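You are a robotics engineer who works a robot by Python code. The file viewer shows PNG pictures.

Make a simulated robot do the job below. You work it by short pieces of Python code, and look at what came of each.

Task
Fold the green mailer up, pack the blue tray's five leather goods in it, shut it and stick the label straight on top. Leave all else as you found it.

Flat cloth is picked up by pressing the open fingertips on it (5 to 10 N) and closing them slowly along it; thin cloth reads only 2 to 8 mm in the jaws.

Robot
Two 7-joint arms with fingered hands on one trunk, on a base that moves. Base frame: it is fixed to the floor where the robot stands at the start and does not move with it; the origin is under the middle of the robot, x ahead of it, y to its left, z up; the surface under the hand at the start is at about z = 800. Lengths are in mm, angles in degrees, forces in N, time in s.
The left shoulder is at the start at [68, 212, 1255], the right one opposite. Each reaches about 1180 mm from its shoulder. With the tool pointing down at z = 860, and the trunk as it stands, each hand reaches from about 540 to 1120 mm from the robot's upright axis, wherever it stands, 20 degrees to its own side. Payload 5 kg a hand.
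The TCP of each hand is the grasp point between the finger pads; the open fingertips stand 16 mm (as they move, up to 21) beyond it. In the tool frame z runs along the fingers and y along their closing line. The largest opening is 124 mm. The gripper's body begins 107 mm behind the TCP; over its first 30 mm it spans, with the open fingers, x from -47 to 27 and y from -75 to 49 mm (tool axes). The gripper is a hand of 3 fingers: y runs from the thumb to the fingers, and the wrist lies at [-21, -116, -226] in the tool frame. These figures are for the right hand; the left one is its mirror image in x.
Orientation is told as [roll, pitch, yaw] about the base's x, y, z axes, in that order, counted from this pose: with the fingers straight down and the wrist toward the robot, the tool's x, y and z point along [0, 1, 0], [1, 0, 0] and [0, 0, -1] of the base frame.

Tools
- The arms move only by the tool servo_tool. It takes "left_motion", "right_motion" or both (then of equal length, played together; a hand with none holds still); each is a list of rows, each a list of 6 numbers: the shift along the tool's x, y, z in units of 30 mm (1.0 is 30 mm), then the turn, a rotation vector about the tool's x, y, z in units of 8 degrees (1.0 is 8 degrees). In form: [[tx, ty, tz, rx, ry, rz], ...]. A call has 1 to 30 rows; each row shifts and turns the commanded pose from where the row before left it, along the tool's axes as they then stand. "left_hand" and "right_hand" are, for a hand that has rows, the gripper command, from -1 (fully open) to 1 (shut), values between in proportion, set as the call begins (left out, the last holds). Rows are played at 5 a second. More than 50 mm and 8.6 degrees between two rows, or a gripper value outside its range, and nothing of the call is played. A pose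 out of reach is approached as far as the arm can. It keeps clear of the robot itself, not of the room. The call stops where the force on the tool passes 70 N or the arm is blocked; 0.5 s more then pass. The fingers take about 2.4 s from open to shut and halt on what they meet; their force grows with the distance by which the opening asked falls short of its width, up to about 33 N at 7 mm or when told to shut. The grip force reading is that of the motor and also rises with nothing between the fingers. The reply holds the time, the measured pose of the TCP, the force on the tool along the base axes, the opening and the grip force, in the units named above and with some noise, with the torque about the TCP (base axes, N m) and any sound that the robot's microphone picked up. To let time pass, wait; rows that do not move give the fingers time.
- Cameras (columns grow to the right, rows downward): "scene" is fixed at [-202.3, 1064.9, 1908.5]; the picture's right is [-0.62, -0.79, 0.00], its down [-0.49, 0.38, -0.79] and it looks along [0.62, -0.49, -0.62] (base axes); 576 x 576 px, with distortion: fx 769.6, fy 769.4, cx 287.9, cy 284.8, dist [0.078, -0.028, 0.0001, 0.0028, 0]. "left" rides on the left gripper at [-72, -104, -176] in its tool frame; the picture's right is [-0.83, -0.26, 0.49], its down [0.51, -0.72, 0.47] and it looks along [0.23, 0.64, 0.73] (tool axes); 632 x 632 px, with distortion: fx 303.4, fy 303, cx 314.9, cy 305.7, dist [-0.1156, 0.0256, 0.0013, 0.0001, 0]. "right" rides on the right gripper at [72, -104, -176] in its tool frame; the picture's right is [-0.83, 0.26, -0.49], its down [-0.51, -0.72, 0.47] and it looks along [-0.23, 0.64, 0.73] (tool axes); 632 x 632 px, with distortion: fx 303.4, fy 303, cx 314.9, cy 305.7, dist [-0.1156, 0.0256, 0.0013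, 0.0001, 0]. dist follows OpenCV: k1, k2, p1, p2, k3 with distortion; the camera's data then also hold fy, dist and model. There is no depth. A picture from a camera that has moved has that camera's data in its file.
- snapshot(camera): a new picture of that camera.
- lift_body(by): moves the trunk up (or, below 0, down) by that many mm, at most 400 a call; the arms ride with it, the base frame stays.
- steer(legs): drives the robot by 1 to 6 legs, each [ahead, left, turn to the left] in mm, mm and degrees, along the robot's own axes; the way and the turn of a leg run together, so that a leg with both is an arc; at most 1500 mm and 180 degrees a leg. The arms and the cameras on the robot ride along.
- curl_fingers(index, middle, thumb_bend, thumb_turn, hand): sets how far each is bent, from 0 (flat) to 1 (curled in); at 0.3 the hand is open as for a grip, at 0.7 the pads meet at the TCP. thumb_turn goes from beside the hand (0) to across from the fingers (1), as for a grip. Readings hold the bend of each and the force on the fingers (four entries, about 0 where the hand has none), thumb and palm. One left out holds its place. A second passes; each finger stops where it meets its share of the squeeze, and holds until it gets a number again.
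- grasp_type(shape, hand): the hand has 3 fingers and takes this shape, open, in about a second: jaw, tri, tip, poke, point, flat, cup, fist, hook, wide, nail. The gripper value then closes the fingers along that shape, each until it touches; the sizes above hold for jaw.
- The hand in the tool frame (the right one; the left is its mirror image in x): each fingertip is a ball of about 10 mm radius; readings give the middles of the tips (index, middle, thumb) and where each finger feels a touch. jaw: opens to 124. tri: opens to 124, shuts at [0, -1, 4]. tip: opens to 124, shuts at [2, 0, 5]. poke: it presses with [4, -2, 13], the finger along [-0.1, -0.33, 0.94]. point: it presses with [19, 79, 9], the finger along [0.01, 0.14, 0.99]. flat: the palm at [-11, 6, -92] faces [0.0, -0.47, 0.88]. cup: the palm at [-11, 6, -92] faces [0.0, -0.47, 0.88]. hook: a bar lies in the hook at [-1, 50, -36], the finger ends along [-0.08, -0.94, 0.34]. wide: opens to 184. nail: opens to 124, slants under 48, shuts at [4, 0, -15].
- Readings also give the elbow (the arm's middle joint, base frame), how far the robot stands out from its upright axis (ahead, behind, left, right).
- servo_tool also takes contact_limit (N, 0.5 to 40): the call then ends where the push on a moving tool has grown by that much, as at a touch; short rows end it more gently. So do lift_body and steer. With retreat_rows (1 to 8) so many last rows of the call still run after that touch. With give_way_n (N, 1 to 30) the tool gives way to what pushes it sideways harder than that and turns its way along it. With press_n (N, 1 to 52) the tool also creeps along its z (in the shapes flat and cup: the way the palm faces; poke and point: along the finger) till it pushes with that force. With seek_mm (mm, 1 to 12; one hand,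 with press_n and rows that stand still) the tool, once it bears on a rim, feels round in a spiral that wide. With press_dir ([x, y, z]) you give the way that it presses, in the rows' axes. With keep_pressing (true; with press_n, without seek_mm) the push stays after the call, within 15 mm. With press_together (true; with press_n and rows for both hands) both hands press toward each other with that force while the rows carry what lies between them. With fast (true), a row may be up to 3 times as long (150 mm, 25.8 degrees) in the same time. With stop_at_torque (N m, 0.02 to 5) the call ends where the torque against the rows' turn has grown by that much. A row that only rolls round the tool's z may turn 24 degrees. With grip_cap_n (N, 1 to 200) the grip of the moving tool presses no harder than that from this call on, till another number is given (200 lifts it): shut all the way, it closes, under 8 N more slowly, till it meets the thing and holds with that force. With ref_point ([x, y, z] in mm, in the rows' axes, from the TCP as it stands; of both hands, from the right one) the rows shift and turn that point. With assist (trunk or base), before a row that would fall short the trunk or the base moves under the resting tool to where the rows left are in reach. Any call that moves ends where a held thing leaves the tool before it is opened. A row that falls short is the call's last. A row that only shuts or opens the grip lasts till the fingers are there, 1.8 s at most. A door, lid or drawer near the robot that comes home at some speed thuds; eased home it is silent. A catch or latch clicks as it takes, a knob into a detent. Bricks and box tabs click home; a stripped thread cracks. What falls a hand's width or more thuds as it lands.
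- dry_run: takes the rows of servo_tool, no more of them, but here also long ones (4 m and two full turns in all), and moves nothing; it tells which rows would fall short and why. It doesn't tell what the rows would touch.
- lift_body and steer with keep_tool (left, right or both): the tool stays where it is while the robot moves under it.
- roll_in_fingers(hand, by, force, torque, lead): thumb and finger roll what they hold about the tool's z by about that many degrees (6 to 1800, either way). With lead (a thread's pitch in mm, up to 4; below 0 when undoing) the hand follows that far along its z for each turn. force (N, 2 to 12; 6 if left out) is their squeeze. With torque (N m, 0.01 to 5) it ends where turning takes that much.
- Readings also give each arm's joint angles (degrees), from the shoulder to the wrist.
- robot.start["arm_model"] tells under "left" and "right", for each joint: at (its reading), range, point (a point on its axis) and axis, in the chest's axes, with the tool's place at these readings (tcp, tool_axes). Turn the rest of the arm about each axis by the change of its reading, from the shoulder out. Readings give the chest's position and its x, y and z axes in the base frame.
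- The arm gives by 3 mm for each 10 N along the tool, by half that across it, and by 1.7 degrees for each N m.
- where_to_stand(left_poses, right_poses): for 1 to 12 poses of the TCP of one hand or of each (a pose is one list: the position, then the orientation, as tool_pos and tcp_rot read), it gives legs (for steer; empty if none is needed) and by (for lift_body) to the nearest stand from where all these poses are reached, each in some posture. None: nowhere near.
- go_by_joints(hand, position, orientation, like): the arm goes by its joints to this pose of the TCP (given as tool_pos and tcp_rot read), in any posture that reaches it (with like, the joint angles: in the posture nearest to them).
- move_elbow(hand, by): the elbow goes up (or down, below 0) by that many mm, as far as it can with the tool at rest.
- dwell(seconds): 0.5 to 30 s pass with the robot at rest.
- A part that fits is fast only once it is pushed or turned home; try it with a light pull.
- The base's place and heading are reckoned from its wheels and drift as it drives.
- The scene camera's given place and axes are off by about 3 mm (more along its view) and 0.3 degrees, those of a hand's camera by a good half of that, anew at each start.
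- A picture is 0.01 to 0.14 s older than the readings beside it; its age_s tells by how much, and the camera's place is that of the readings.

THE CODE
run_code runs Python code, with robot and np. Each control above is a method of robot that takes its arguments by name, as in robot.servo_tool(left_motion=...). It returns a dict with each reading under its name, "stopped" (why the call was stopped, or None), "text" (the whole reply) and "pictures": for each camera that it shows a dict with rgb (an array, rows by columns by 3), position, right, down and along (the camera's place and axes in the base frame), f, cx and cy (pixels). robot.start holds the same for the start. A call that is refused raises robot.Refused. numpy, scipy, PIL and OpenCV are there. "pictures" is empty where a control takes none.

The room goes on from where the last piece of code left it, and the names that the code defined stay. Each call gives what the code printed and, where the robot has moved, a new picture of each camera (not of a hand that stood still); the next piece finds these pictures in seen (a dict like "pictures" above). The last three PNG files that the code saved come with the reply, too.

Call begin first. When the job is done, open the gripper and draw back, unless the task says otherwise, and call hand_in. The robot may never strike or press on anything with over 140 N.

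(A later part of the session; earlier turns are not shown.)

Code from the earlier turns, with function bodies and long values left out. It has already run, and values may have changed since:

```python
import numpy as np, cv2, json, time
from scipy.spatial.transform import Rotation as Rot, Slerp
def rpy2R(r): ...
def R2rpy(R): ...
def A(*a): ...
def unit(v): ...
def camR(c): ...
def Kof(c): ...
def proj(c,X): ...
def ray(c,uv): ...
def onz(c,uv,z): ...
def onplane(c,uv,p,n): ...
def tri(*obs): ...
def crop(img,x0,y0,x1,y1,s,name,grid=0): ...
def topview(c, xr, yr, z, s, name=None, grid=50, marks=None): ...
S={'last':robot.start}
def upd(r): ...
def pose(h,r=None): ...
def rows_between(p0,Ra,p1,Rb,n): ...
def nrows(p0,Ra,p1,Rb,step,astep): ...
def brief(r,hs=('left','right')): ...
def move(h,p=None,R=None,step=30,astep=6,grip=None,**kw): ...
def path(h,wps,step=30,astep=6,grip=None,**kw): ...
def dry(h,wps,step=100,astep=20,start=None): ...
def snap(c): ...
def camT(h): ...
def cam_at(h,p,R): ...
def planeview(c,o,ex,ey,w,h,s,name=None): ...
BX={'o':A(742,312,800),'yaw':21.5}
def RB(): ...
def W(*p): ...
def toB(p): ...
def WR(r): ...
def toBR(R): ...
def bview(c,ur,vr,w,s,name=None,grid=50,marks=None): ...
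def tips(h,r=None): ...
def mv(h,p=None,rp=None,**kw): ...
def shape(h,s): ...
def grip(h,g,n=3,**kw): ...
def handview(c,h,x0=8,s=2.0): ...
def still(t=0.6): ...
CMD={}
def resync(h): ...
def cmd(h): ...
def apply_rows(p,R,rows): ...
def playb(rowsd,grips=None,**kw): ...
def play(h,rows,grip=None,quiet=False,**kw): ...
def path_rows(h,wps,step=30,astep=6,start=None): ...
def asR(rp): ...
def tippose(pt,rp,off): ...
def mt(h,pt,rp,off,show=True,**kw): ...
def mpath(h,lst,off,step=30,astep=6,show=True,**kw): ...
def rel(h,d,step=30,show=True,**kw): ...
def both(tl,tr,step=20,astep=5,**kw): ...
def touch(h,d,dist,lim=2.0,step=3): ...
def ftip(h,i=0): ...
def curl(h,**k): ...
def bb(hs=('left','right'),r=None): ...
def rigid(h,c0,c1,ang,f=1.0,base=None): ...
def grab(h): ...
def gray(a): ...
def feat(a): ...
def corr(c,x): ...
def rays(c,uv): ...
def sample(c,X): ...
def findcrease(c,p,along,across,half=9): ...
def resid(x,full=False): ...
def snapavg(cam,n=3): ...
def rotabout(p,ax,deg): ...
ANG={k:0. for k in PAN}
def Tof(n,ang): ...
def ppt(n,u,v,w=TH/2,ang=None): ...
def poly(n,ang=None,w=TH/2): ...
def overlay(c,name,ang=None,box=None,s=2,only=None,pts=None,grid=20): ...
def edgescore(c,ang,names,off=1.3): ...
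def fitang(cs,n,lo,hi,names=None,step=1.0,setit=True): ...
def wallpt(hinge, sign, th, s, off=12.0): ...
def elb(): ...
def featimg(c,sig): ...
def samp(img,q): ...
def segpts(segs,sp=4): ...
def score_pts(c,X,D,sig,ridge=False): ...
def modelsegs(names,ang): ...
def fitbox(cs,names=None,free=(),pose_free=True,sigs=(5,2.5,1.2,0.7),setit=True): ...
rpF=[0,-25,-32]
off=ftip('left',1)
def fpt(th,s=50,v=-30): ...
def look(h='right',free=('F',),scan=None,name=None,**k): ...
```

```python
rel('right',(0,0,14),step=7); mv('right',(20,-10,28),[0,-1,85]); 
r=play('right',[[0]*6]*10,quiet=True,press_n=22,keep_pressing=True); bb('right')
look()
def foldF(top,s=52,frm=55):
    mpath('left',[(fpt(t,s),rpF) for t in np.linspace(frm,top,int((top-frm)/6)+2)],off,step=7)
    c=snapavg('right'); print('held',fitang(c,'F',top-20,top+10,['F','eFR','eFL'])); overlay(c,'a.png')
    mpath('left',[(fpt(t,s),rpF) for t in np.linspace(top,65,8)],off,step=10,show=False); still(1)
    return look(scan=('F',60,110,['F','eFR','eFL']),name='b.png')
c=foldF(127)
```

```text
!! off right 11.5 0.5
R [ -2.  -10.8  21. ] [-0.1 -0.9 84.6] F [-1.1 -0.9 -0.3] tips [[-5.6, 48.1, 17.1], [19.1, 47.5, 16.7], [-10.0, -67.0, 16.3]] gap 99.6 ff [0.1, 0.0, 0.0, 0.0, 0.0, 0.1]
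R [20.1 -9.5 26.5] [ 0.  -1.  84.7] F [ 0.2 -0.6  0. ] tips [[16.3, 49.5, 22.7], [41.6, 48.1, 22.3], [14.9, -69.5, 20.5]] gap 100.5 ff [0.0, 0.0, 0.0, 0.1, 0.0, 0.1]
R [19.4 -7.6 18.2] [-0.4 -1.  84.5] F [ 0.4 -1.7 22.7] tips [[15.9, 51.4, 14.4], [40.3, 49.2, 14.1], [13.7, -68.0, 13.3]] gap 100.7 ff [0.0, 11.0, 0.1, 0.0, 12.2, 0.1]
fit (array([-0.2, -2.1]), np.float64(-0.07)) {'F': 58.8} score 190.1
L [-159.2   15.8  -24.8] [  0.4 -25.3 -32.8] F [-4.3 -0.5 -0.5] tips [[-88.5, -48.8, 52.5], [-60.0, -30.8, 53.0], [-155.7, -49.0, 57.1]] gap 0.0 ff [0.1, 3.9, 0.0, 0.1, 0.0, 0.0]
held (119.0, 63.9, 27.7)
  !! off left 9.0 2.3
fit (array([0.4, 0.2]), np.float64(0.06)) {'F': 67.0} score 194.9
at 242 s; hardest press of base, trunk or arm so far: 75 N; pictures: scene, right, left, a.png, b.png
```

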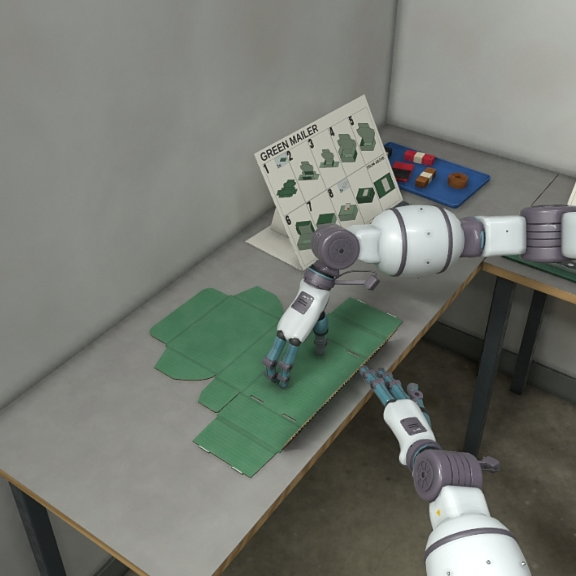

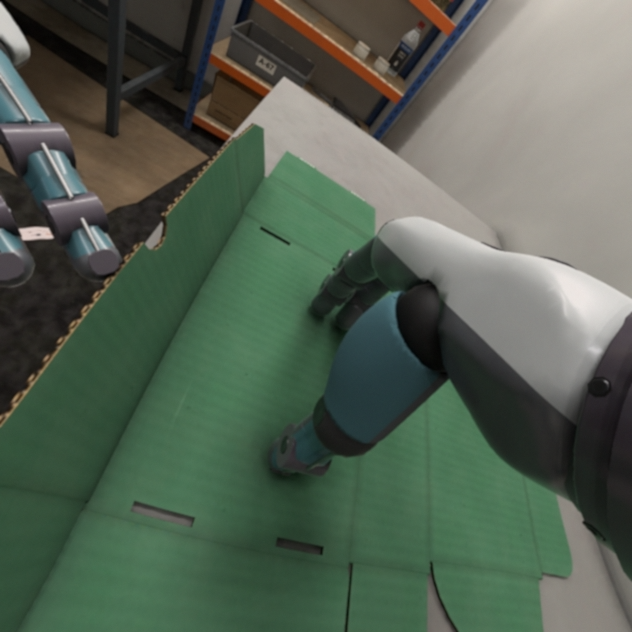

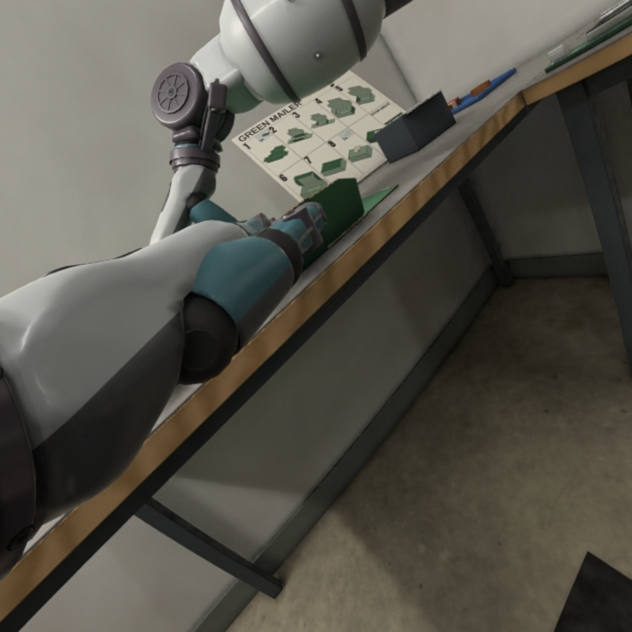

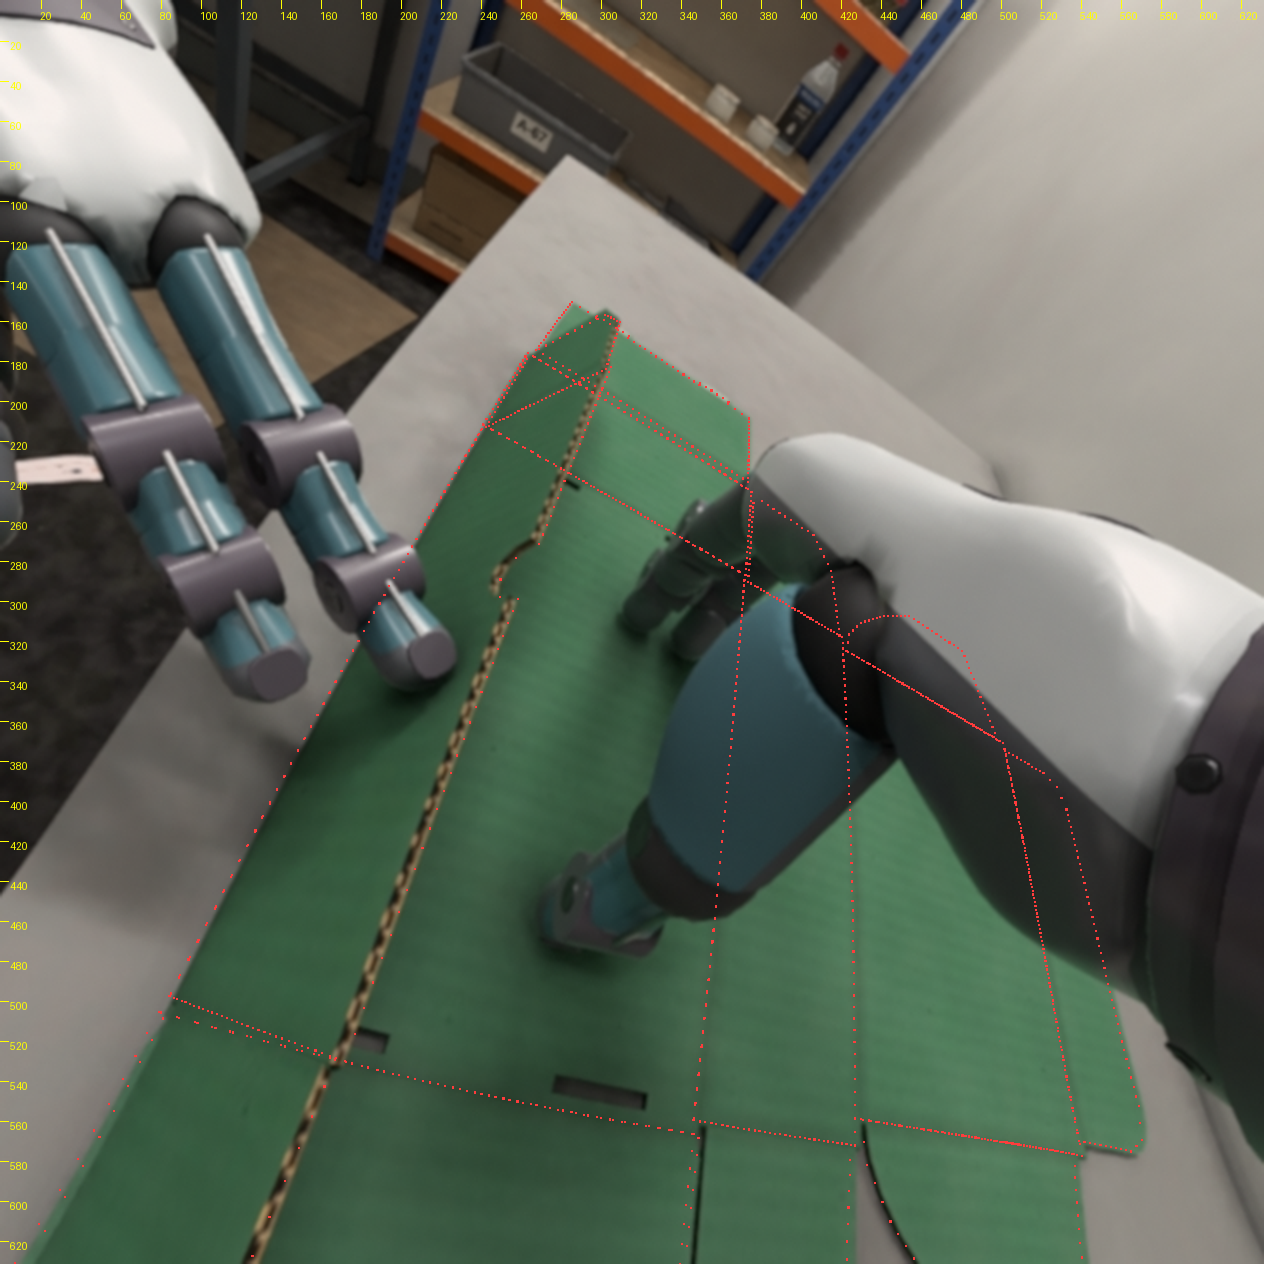

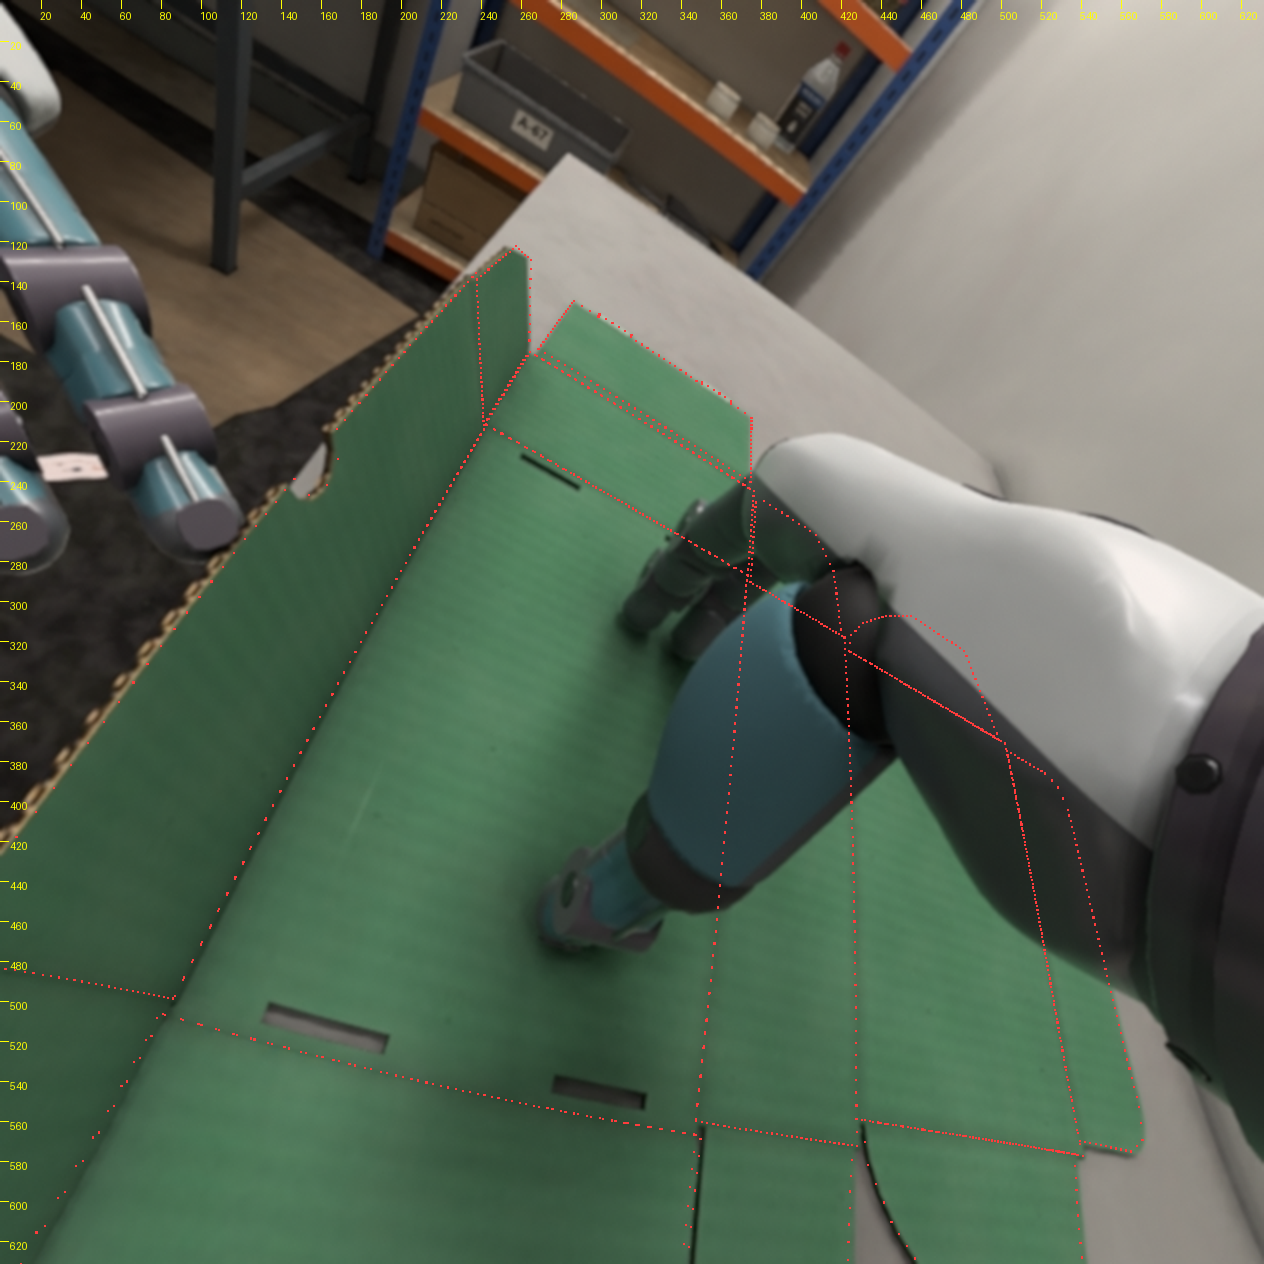

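```python
bb(); print(S['last']['text'][:900]); elb()
mpath('left',[((-150,-30,40),rpF)],ftip('left',1),step=8); still(1)
c=look(scan=('F',60,110,['F','eFR','eFL'])); print(S['last']['text'][:900])
```

```text
L [-213.4   15.6  -23.6] [  0.9 -28.1 -32.8] F [-4.   1.4 11.8] tips [[-146.2, -47.2, 58.1], [-117.9, -29.5, 62.5], [-213.5, -47.5, 59.7]] gap 0.0 ff [0.0, 12.5, 0.0, 0.0, 0.1, 0.1]
R [18.8 -6.2 19.3] [-0.5 -0.9 84.6] F [ 2.1 -2.8 20.4] tips [[15.2, 52.8, 15.3], [40.3, 52.7, 15.4], [13.1, -67.3, 13.9]] gap 101.4 ff [0.1, 8.6, 0.0, 0.0, 12.1, 0.0]
time_s: 242.2
left_tool_pos: [450.7, 308.2, 776.4]
left_tcp_rot: [0.9, -28.1, -18.1]
left_ft_force: [-4.2, 0.3, 11.8]
left_mean force: [-4.43, 0.06, 10.22]
left_moment: [-0.19, -1.78, -0.1]
left_finger_gap: 0.0
left_finger_force: 0.0
left_shape: flat
left_bend: [0.0, 0.0, 0.7, 0.0]
left_finger forces: [0.0, 12.5, 0.0, 0.0, 0.1, 0.1]
left_fingertips: [[-15.9, 118.4, -29.7], [14.2, 132.9, -26.4], [-52.2, 69.4, -58.2]]
left_touch: [-, [20.4, 143.6, -25.0], -]
left_joint angles: [18.3, 39.8, -30.8, 131.0, 9.2, -37.0, 20.9]
left_elbow: [-131.2, 599.1, 877.7]
right_tool_pos: [680.8, 346.1, 819.3]
right_tcp_rot: [-0.5, -0.9, 99.3]
right_ft_force: [2.8, -2.2, 20.4]
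right_mean force: [2.17, -1.81, 21.34]
right_still pressing with: 22
right_moment: [-0.32, -0.18, -0.06]
right_finger_gap: 101.4
right_finger_force: 0.2
right_shape: jaw
right_bend: [0.38, 0.38, 0.37, 0.98]
right_finger forces: [0.1, 
elbows [-702.  445.   78.] [-279. -442.  224.]
L [-252.8   15.5  -43.4] [  0.2 -24.4 -32.6] F [-8.4  1.2  3.1] tips [[-180.9, -49.5, 32.5], [-156.5, -29.5, 18.3], [-248.0, -49.7, 38.1]] gap 0.0 ff [0.0, 9.1, 0.0, 0.0, 0.1, 0.0]
fit (array([-0.1, -0. ]), np.float64(-0.02)) {'F': 94.7} score 172.0
time_s: 244.9
left_tool_pos: [413.1, 298.5, 756.6]
left_tcp_rot: [0.2, -24.0, -17.8]
left_ft_force: [-4.1, -2.6, 2.7]
left_mean force: [-6.29, -1.4, 3.16]
left_moment: [0.06, -0.7, -0.26]
left_finger_gap: 0.0
left_finger_force: 0.1
left_shape: flat
left_bend: [0.0, 0.0, 0.7, 0.0]
left_finger forces: [0.0, 5.6, 0.0, 0.0, 0.0, 0.0]
left_fingertips: [[-15.9, 118.4, -29.7], [15.7, 131.2, -23.7], [-52.2, 69.4, -58.2]]
left_touch: [-, [22.1, 142.5, -22.9], -]
left_joint angles: [14.7, 40.4, -31.2, 133.1, 8.1, -40.0, 21.2]
left_elbow: [-150.4, 594.6, 879.9]
right_tool_pos: [681.0, 346.4, 819.0]
right_tcp_rot: [-0.4, -0.9, 99.4]
right_ft_force: [2.2, -1.3, 21.9]
right_mean force: [2.87, -1.2, 21.61]
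right_still pressing with: 22
right_moment: [-0.33, -0.11, 0.02]
right_finger_gap: 99.5
right_finger_force: 0.0
right_shape: jaw
right_bend: [0.38, 0.38, 0.38, 0.98]
right_finger forces: [0.0, 9.2, 0
at 245 s; hardest press of base, trunk or arm so far: 75 N; pictures: scene, left
```

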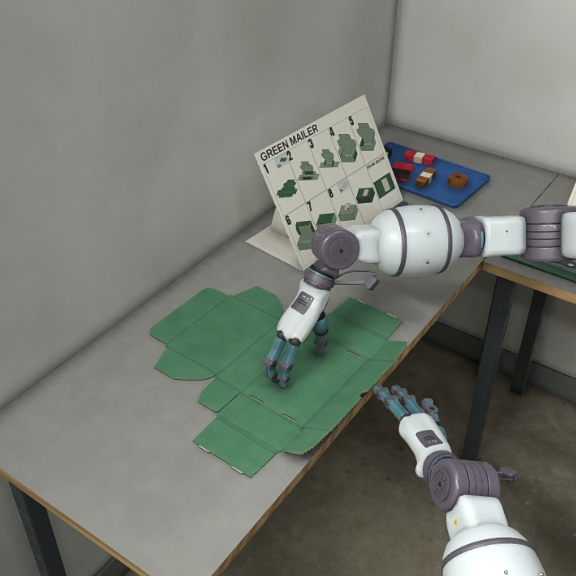

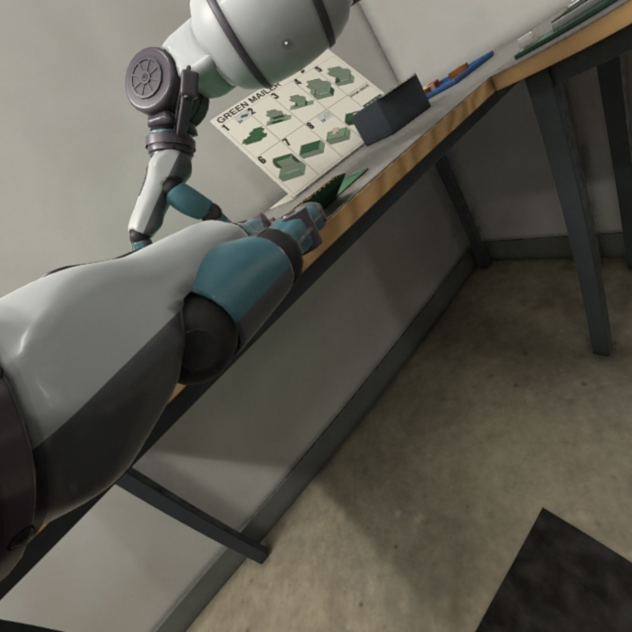

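```python
rel('left',(-14,0,5),step=4); rel('left',(-15,0,-5),step=5); still(1); bb()
c=look(scan=('F',0,100,['F','eFR','eFL']),name='a.png')
```

```text
L [-263.8   14.9  -39. ] [ -0.4 -22.6 -31.6] F [0.5 0.5 0.1] tips [[-188.7, -49.8, 34.0], [-162.2, -30.0, 28.1], [-255.6, -51.0, 41.7]] gap 0.0 ff [0.1, 0.0, 0.0, 0.0, 0.0, 0.0]
L [-278.7   16.9  -46.2] [ -0.4 -22.7 -31.8] F [-0.2 -0.8  0.2] tips [[-203.9, -47.9, 27.0], [-176.8, -28.5, 20.7], [-270.8, -48.9, 34.6]] gap 0.0 ff [0.0, 0.1, 0.0, 0.0, 0.0, 0.0]
L [-278.6   16.9  -46.3] [ -0.4 -22.6 -31.8] F [-0.1 -0.2  0.7] tips [[-203.7, -48.0, 26.7], [-177.6, -27.5, 20.4], [-270.6, -49.0, 34.4]] gap 0.0 ff [0.0, 0.1, 0.0, 0.0, 0.0, 0.1]
R [19.1 -6.  19.2] [-0.3 -0.7 84.6] F [-0.2 -0.8 21.6] tips [[15.5, 52.9, 15.1], [41.1, 51.9, 14.9], [14.1, -65.9, 14.8]] gap 99.2 ff [0.0, 8.6, 0.0, 0.0, 12.5, 0.1]
fit (array([0.4, 0.3]), np.float64(-0.03)) {'F': 30.3} score 186.3
at 249 s; hardest press of base, trunk or arm so far: 75 N; pictures: scene, left, a.png
```

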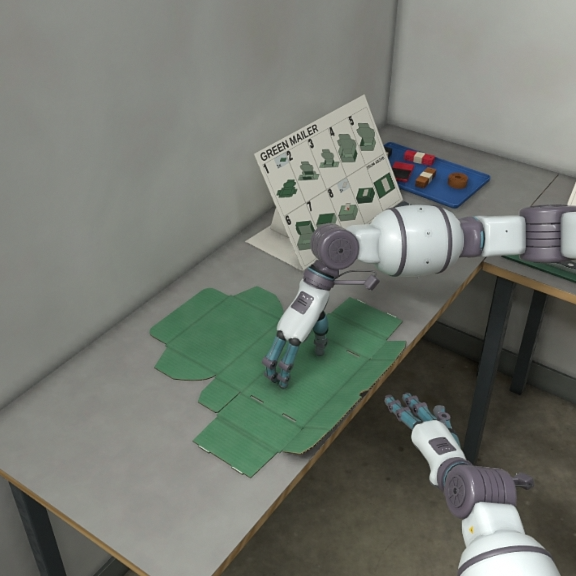

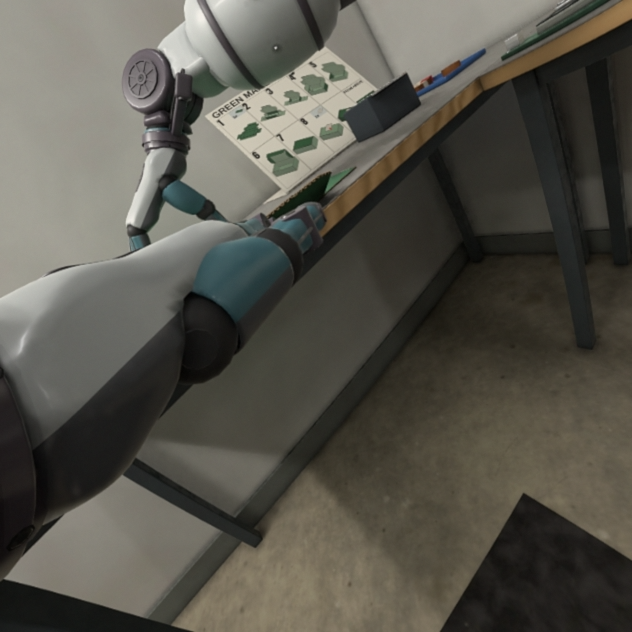

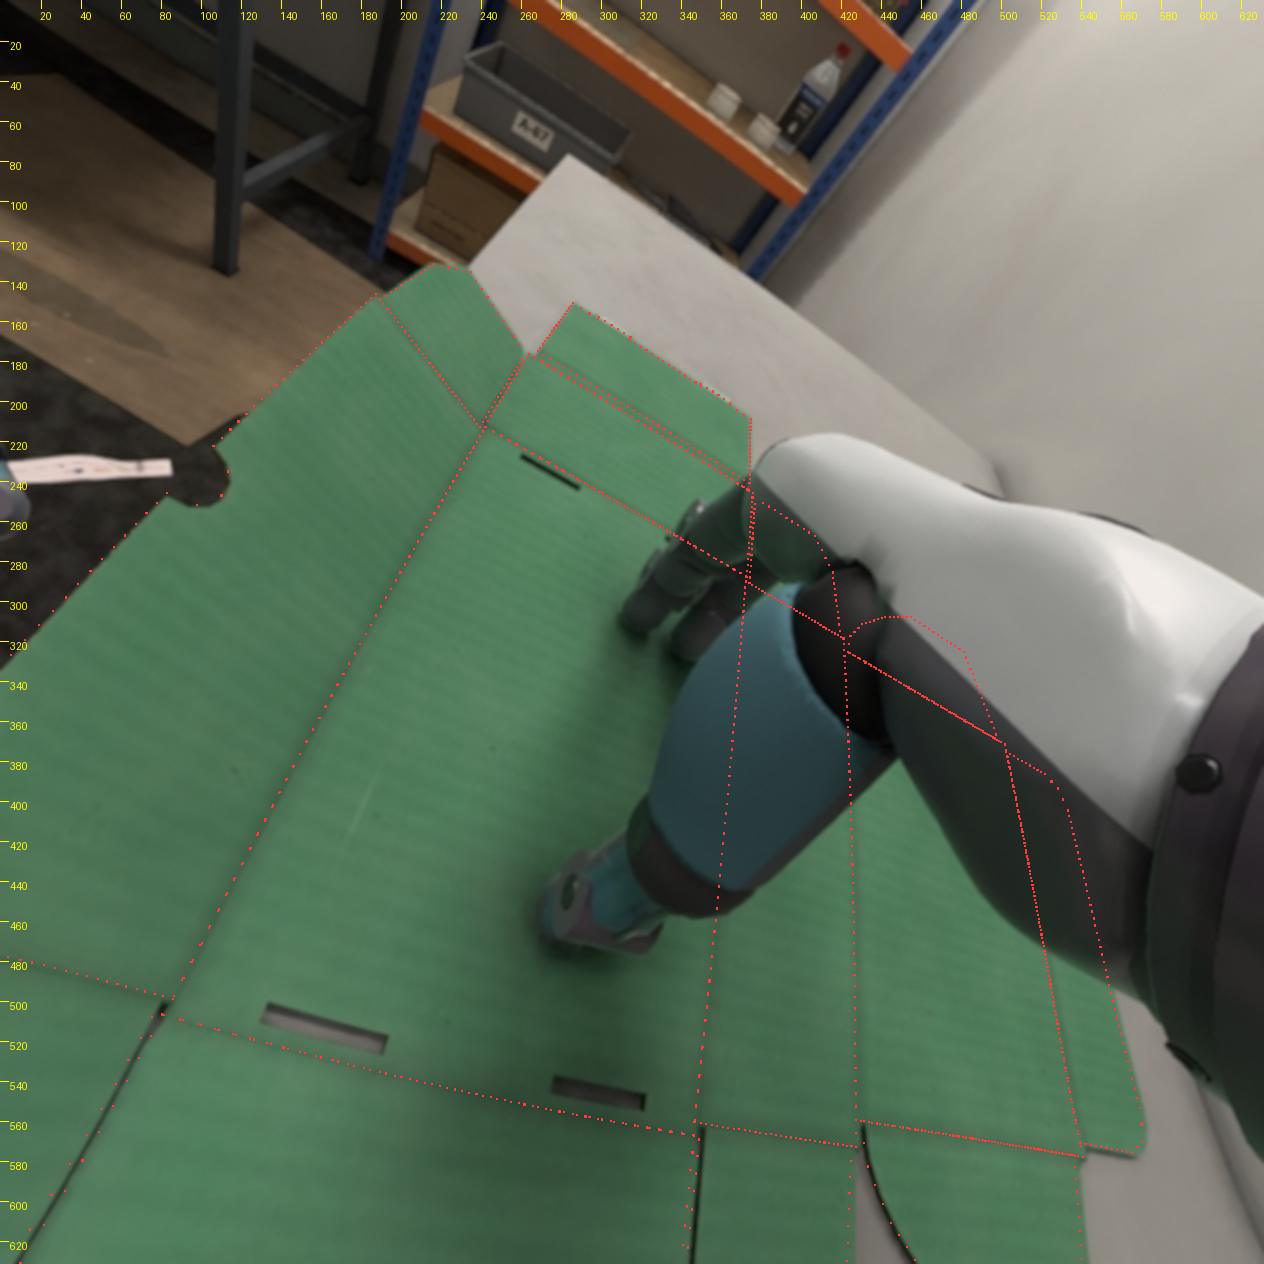

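```python
src = r'''
AT=A(0,0.745,0.667); BT=A(0,0.667,-0.745)
def Rfing(axis,back,at=AT):
    a=unit(axis); b=unit(A(back)-a*np.dot(back,a)); at=unit(at); bt=unit(np.cross(at,[1,0,0]))
    return np.column_stack([np.cross(b,a),a,b])@np.column_stack([np.cross(bt,at),at,bt]).T
def dirv(az,el): az,el=np.radians([az,el]); return A(np.cos(az)*np.cos(el),np.sin(az)*np.cos(el),np.sin(el))
def Rf(az,el,roll,at=AT):
    a=dirv(az,el); b=unit(A(0,0,1)-a*a[2]); return Rfing(a,Rot.from_rotvec(a*np.radians(roll)).apply(b),at)
def tch(h): 
    r=S['last']; return [l for l in r['text'].split('\n') if l.startswith(h+'_touch')]
'''
open('h9.py','w').write(src); exec(src)
print(Rf(0,-42,0).round(2))
RF=Rf(-65,-22,30); print((RF@BT).round(2),toBR(RB()@RF).round(1))
off=A(15.5,130,-22.5)
dry('left',[tippose((-175,-30,35),RF,off),tippose(fpt(22,58),RF,off),tippose(fpt(90,48),RF,off),tippose(fpt(135,48),RF,off)])
mpath('left',[((-175,-30,45),RF)],off); elb()
mpath('left',[((-160,-30,16),RF)],off,step=10,contact_limit=3)
```

```text
[[ 0.  1. -0.]
 [ 1.  0.  0.]
 [ 0. -0. -1.]]
[-0.32 -0.51  0.8 ] [ 28.7 -14.9 -85.2]
6 rows: every row is in reach
left fingertips at the last pose, as now bent (base frame): [[591.0, 306.0, 819.0], [624.0, 309.0, 825.0], [532.0, 337.0, 816.0]]
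  !! off left 7.8 2.4
L [-188.4   88.4  -22.4] [ 26.4 -13.9 -84.4] F [-0.1 -0.8 -0.3] tips [[-204.9, -24.0, 25.0], [-171.9, -27.5, 31.8], [-254.7, 21.1, 22.3]] gap 0.0 ff [0.0, 0.1, 0.0, 0.0, 0.0, 0.0]
elbows [-533.  579.  290.] [-277. -445.  224.]
L [-171.8   88.6  -43.2] [ 28.9 -14.8 -85.1] F [-0.1 -0.2  0.9] tips [[-190.5, -23.2, 4.8], [-156.2, -26.9, 10.6], [-240.1, 21.9, -0.6]] gap 0.0 ff [0.1, 0.1, 0.0, 0.1, 0.0, 0.1]
at 253 s; hardest press of base, trunk or arm so far: 75 N; pictures: scene, left
```

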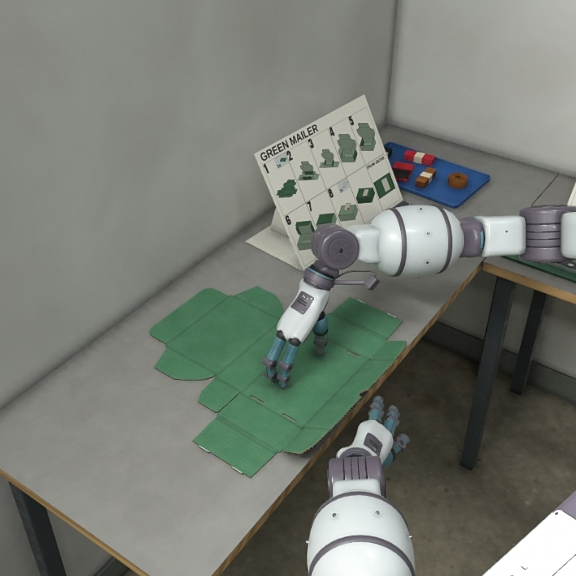

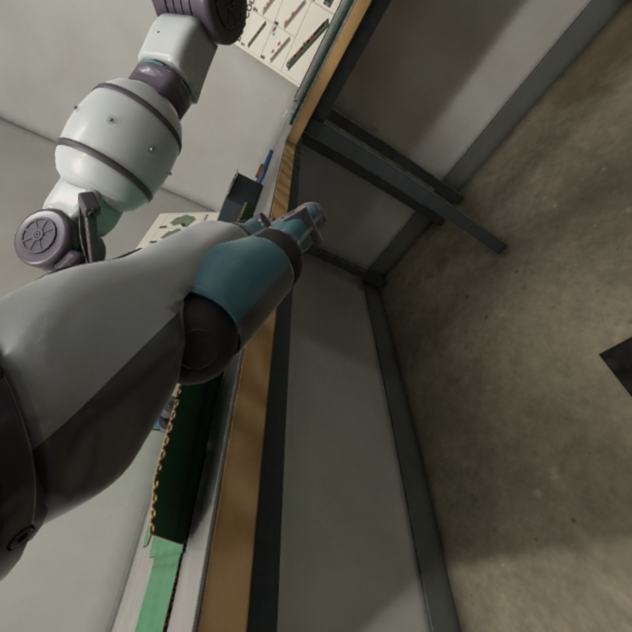

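```python
src = r'''
def playb(rowsd,grips=None,**kw):
    n=max(len(v) for v in rowsd.values()); r=None
    rowsd={h:list(v)+[[0]*6]*(n-len(v)) for h,v in rowsd.items()}
    for h in rowsd: cmd(h)
    for i in range(0,n,30):
        a={h+'_motion':[[float(x) for x in w] for w in v[i:i+30]] for h,v in rowsd.items()}
        for h,g in (grips or {}).items():
            if g is not None: a[h+'_hand']=g
        r=upd(robot.servo_tool(**a,**kw))
        for h,v in rowsd.items():
            CMD[h]=apply_rows(*CMD[h],v[i:i+30])
            p,R=pose(h); e=np.linalg.norm(p-CMD[h][0]); ea=np.degrees(np.linalg.norm(Rot.from_matrix(R.T@CMD[h][1]).as_rotvec()))
            F=np.linalg.norm(r[h+'_ft_force'])
            if r['stopped'] or any(k in kw for k in ('press_n','give_way_n','ref_point','assist')): resync(h)
            elif e>4.5 or ea>1.5:
                if F<2.2: print('  (resync',h,round(e,1),round(ea,1),')'); resync(h)
                elif e>7 or ea>3: print('  !! off under load',h,round(e,1),round(ea,1),round(F,1))
        if r['stopped']: break
    return r
'''
open('h10.py','w').write(src); exec(src)
print(ftip('left',1))
mpath('left',[((-140,-30,17),RF),(fpt(28,58),RF)],off,step=6); print(tch('left'))
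for th in (50,75,100,128):
    mpath('left',[(fpt(t,50 if t>50 else 55),RF) for t in np.arange(th-20,th+1,5)],off,step=6); print(tch('left'))
    if np.linalg.norm(S['last']['left_ft_force'])>12: break
c=snapavg('right'); print('held',fitang(c,'F',60,140,['F','eFR','eFL'])); overlay(c,'a.png')
```

```text
[ 15.7 126.3 -16.8]
L [-142.3   87.6  -41.6] [ 28.8 -14.7 -85.1] F [-0.1  0.1  0.4] tips [[-161.0, -24.3, 6.2], [-128.1, -28.0, 13.1], [-210.6, 20.9, 1.0]] gap 0.0 ff [0.0, 0.1, 0.0, 0.0, 0.1, 0.0]
[]
L [-130.8   88.7  -24. ] [ 28.9 -14.6 -85.2] F [-0.3  0.5 -1.1] tips [[-149.7, -23.2, 23.6], [-120.6, -30.6, 36.8], [-199.3, 22.0, 18.4]] gap 0.0 ff [0.1, 1.2, 0.1, 0.0, 0.0, 0.0]
['left_touch: [-, [24.2, 119.3, -43.0], -]']
L [-112.9   86.6  -12.2] [ 29.  -14.8 -86.1] F [-3.3  0.4 -0.9] tips [[-133.7, -24.9, 35.7], [-104.5, -32.5, 47.8], [-182.5, 21.1, 30.3]] gap 0.0 ff [0.1, 2.9, 0.0, 0.0, 0.1, 0.0]
['left_touch: [-, [21.7, 131.3, -21.6], -]']
L [-92.1  86.6  -6.9] [ 29.1 -14.6 -86.5] F [-4.2  0.1 -2.7] tips [[-113.6, -24.9, 40.6], [-84.0, -31.8, 53.1], [-162.1, 21.5, 35.2]] gap 0.0 ff [0.1, 4.2, 0.1, 0.0, 0.1, 0.0]
['left_touch: [-, [21.1, 131.1, -18.9], -]']
L [-67.5  85.   -8.9] [ 29.3 -15.1 -86.4] F [-3.9 -1.4  1.9] tips [[-88.9, -26.1, 39.4], [-56.4, -33.2, 53.3], [-137.5, 20.0, 33.5]] gap 0.0 ff [0.1, 4.7, 0.0, 0.1, 0.1, 0.0]
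['left_touch: [-, [21.2, 130.2, -16.6], -]']
held (94.0, 61.2, 27.5)
at 261 s; hardest press of base, trunk or arm so far: 75 N; pictures: scene, left, a.png
```

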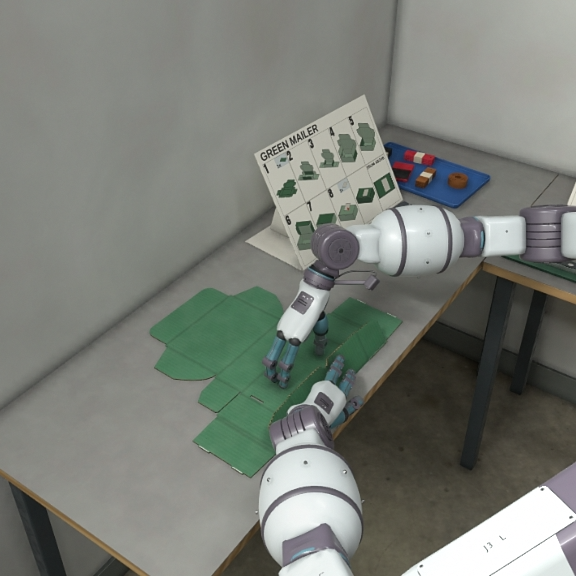

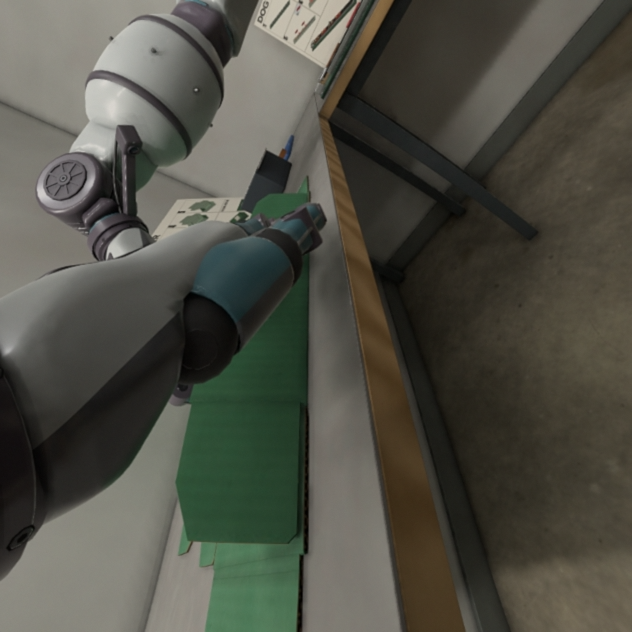

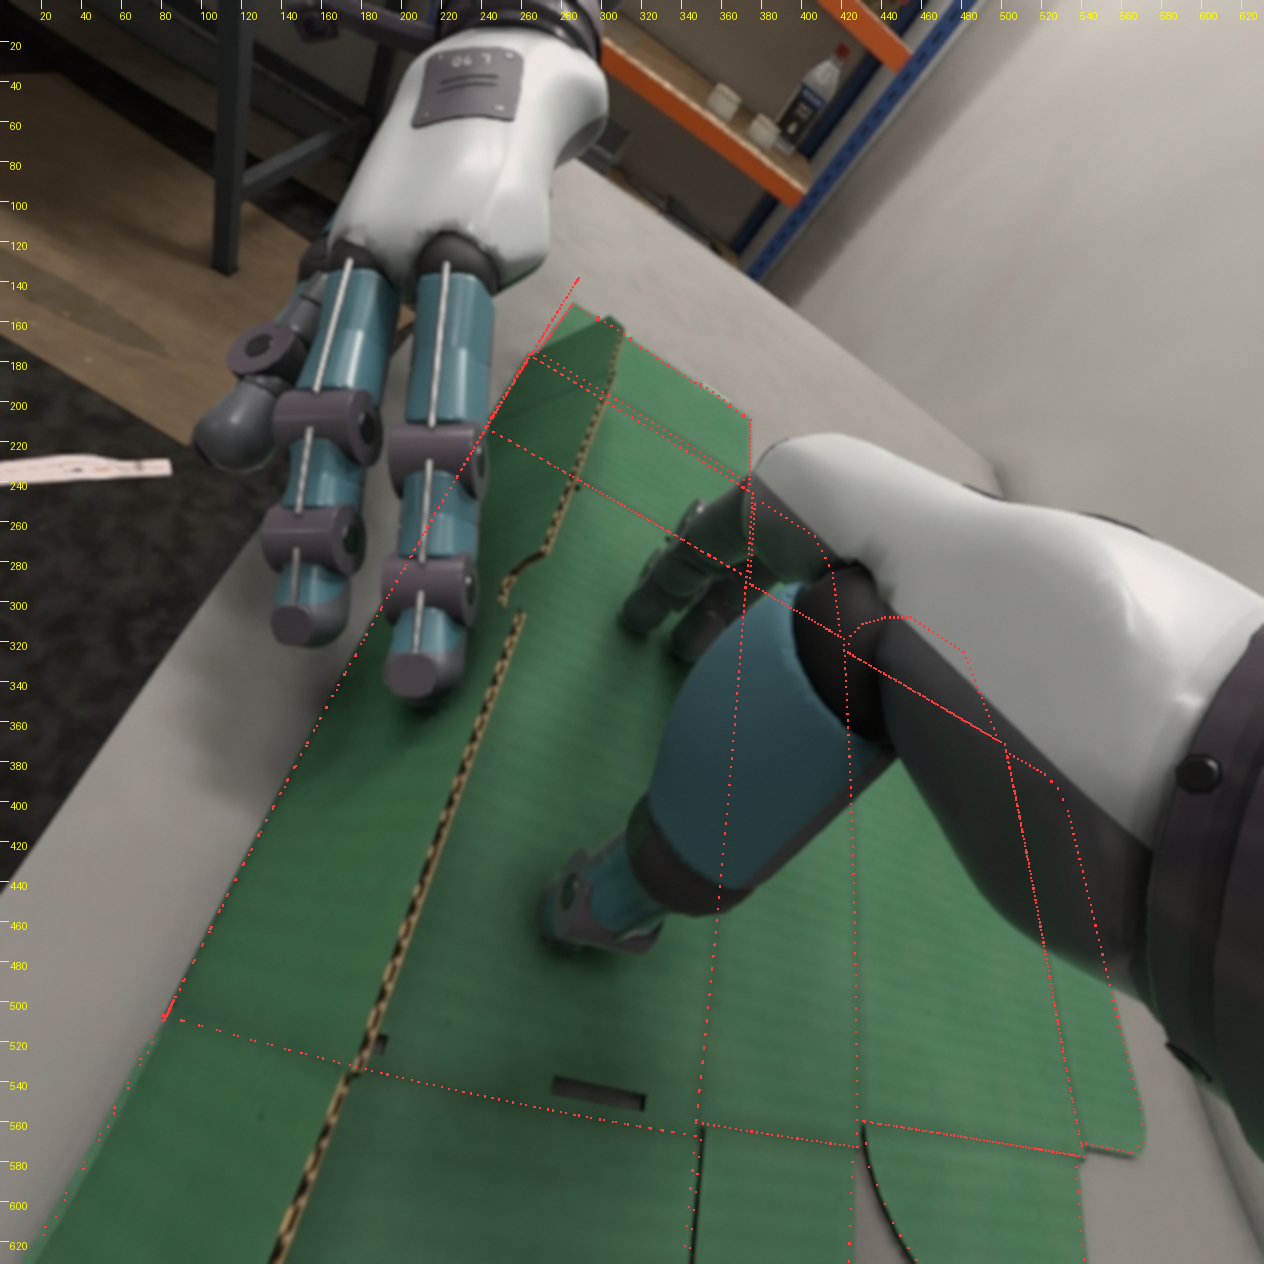

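```python
src = r'''
def brown(c,sig=1.0):
    k='_b%g'%sig
    if k not in c:
        a=c['rgb'].astype(np.float32)+6; g=(a[...,1]-0.5*(a[...,0]+a[...,2]))/a.sum(-1); y=(a[...,0]-a[...,2])/a.sum(-1)
        b=np.clip(y-0.02,0,0.12)
        b=cv2.GaussianBlur(b,(0,0),sig); c[k]=(b-cv2.GaussianBlur(b,(0,0),sig*4))[...,None].repeat(2,-1)
    return c[k]
def fitb(cs,n,lo,hi,names=None,step=0.5,setit=True):
    if isinstance(cs,dict): cs=[cs]
    a=dict(ANG); xs=np.arange(lo,hi+.01,step); sc=[]
    for v in xs:
        a[n]=v; E,C=modelsegs(names or [n],a); X,D=segpts(E,2); X=BX['o']+X@RB().T; t=0
        for c in cs:
            uv=proj(c,X); ok=(uv>3).all(1)&(uv<c['rgb'].shape[0]-4).all(1); t+=(samp(brown(c),uv)[:,0]*ok).sum()
        sc.append(t)
    sc=np.array(sc); i=np.argmax(sc)
    if setit: ANG[n]=float(xs[i])
    return n,float(xs[i]),round(float(sc[i]),2),round(float(np.median(sc)),2)
'''
open('h11.py','w').write(src); exec(src)
print(fitb(c,'F',60,140))
for th in (112,96,80,65):
    mpath('left',[(fpt(th,50),RF)],off,step=6)
    if th<90 and np.linalg.norm(S['last']['left_ft_force'])>5: break
rel('left',(-15,0,0)); still(1)
c=snapavg('right'); print(fitb(c,'F',50,120)); overlay(c,'a.png')
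```

```text
('F', 120.5, 5.7, -0.01)
L [-80.6  86.5  -6.7] [ 29.  -15.  -85.8] F [-2.   0.1  2. ] tips [[-100.8, -24.9, 41.6], [-71.5, -32.2, 58.2], [-149.8, 20.8, 36.0]] gap 0.0 ff [0.1, 2.3, 0.0, 0.0, 0.0, 0.0]
L [-93.2  88.   -7.3] [ 28.8 -15.  -85.7] F [-1.6  0.5 -0.3] tips [[-113.1, -23.5, 41.1], [-80.6, -27.9, 49.0], [-162.2, 22.2, 35.6]] gap 0.0 ff [0.0, 1.3, 0.0, 0.0, 0.0, 0.1]
L [-107.1   86.7  -11.5] [ 28.9 -14.9 -85.4] F [ 0.3 -1.3 -0.8] tips [[-126.5, -24.9, 36.6], [-93.3, -30.4, 44.5], [-175.8, 20.5, 31.2]] gap 0.0 ff [0.0, 0.2, 0.1, 0.0, 0.1, 0.1]
L [-118.2   88.   -19.4] [ 28.9 -14.9 -85.3] F [-0.2 -0.6 -0.5] tips [[-137.3, -23.7, 28.7], [-107.2, -31.1, 41.4], [-186.8, 21.7, 23.3]] gap 0.0 ff [0.0, 0.1, 0.0, 0.0, 0.1, 0.1]
L [-134.7   88.2  -17.4] [ 28.9 -14.9 -85.3] F [-0.5 -0.9 -0.3] tips [[-153.8, -23.5, 30.7], [-123.4, -30.5, 43.3], [-203.3, 21.8, 25.3]] gap 0.0 ff [0.0, 0.0, 0.0, 0.0, 0.1, 0.1]
('F', 79.0, 5.14, -0.0)
at 267 s; hardest press of base, trunk or arm so far: 75 N; pictures: scene, left, a.png
```

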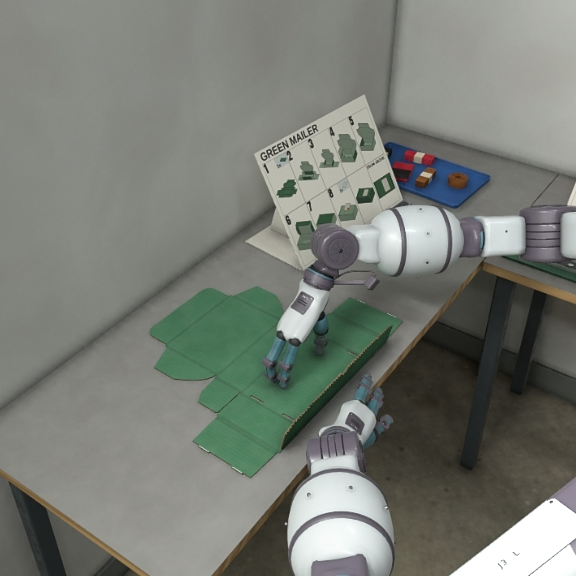

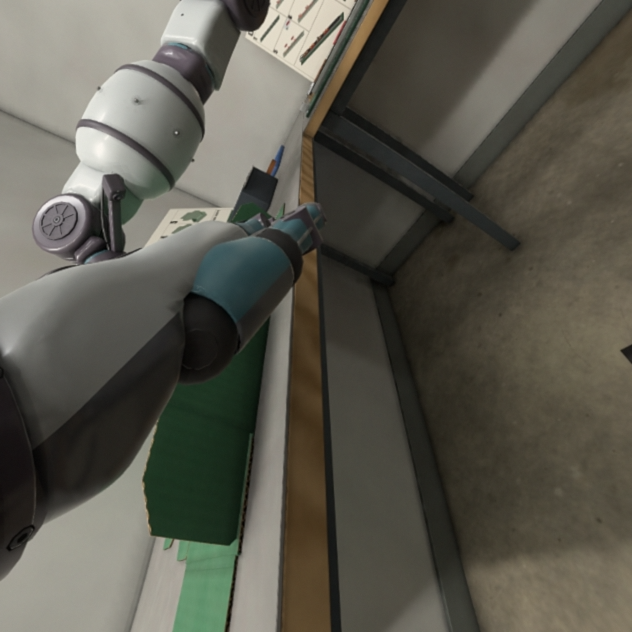

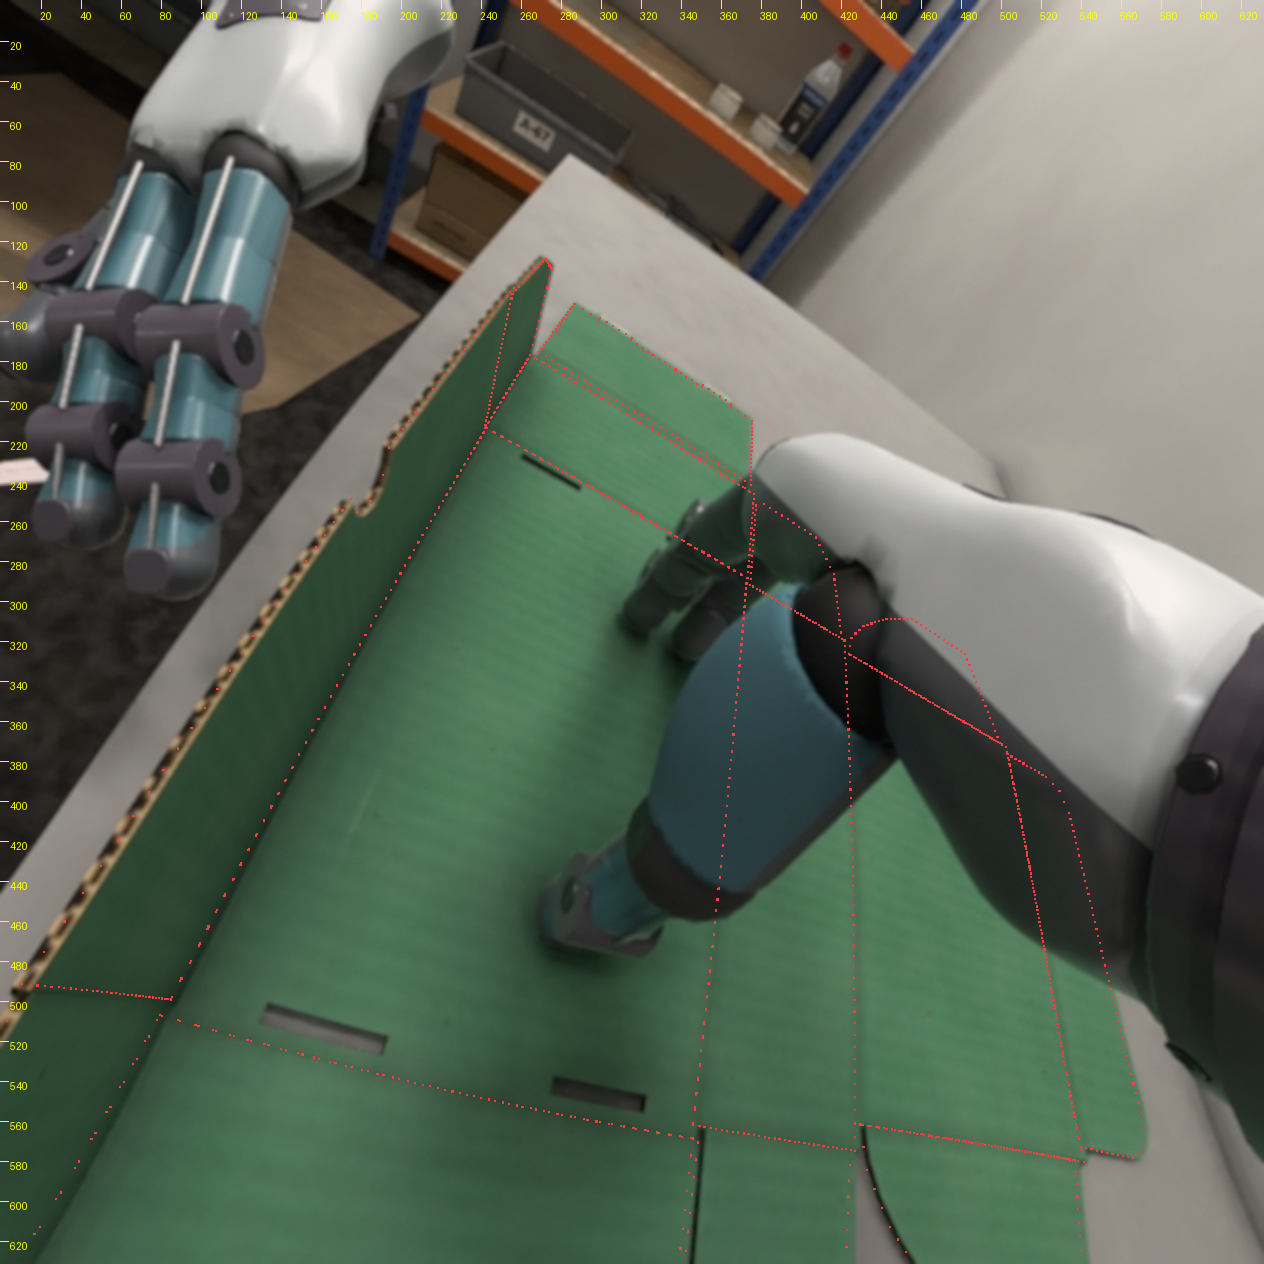

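```python
mpath('left',[(fpt(t,50),RF) for t in (80,95,110,120,128,134)],off,step=6)
th=134
for i in range(8):
    c=snapavg('right'); a=fitb(c,'F',110,150)[1]; print(th,a)
    if a>=133.5: break
    th+=min(5,135-a); mpath('left',[(fpt(th,50),RF)],off,step=3)
overlay(c,'b.png')
for th in (122,105,90,75):
    mpath('left',[(fpt(th,50),RF)],off,step=6,show=False)
    if th<95 and np.linalg.norm(S['last']['left_ft_force'])>5: print('stuck'); break
rel('left',(-20,0,0)); still(1)
c=snapavg('right'); print(fitb(c,'F',50,120)); overlay(c,'a.png')
```

```text
L [-61.8  85.5 -12.6] [ 29.3 -15.2 -86.5] F [-5.7  1.7  0.7] tips [[-83.4, -25.5, 35.9], [-53.0, -34.3, 49.7], [-131.9, 20.7, 29.9]] gap 0.0 ff [0.0, 4.5, 0.1, 0.1, 0.0, 0.1]
134 123.5
L [-56.9  85.4 -13.7] [ 29.2 -15.2 -86.7] F [-5.5  0.4  2. ] tips [[-78.9, -25.6, 34.9], [-48.3, -34.0, 48.3], [-127.3, 20.9, 28.9]] gap 0.0 ff [0.0, 4.7, 0.0, 0.0, 0.0, 0.1]
139 131.0
L [-54.7  86.1 -15.9] [ 29.3 -15.3 -86.7] F [-4.3 -1.3  2. ] tips [[-76.7, -24.7, 32.8], [-46.2, -32.7, 47.8], [-125.0, 21.7, 26.7]] gap 0.0 ff [0.0, 4.8, 0.0, 0.0, 0.1, 0.0]
143.0 135.5
L [-131.1   86.9  -14.4] [ 28.9 -14.9 -85.4] F [-0.1 -0.2 -0.3] tips [[-150.4, -24.7, 33.7], [-119.2, -31.2, 46.5], [-199.8, 20.7, 28.3]] gap 0.0 ff [0.1, 0.0, 0.0, 0.1, 0.0, 0.0]
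('F', 95.0, 5.05, -0.0)
at 279 s; hardest press of base, trunk or arm so far: 75 N; pictures: scene, left, b.png, a.png
```

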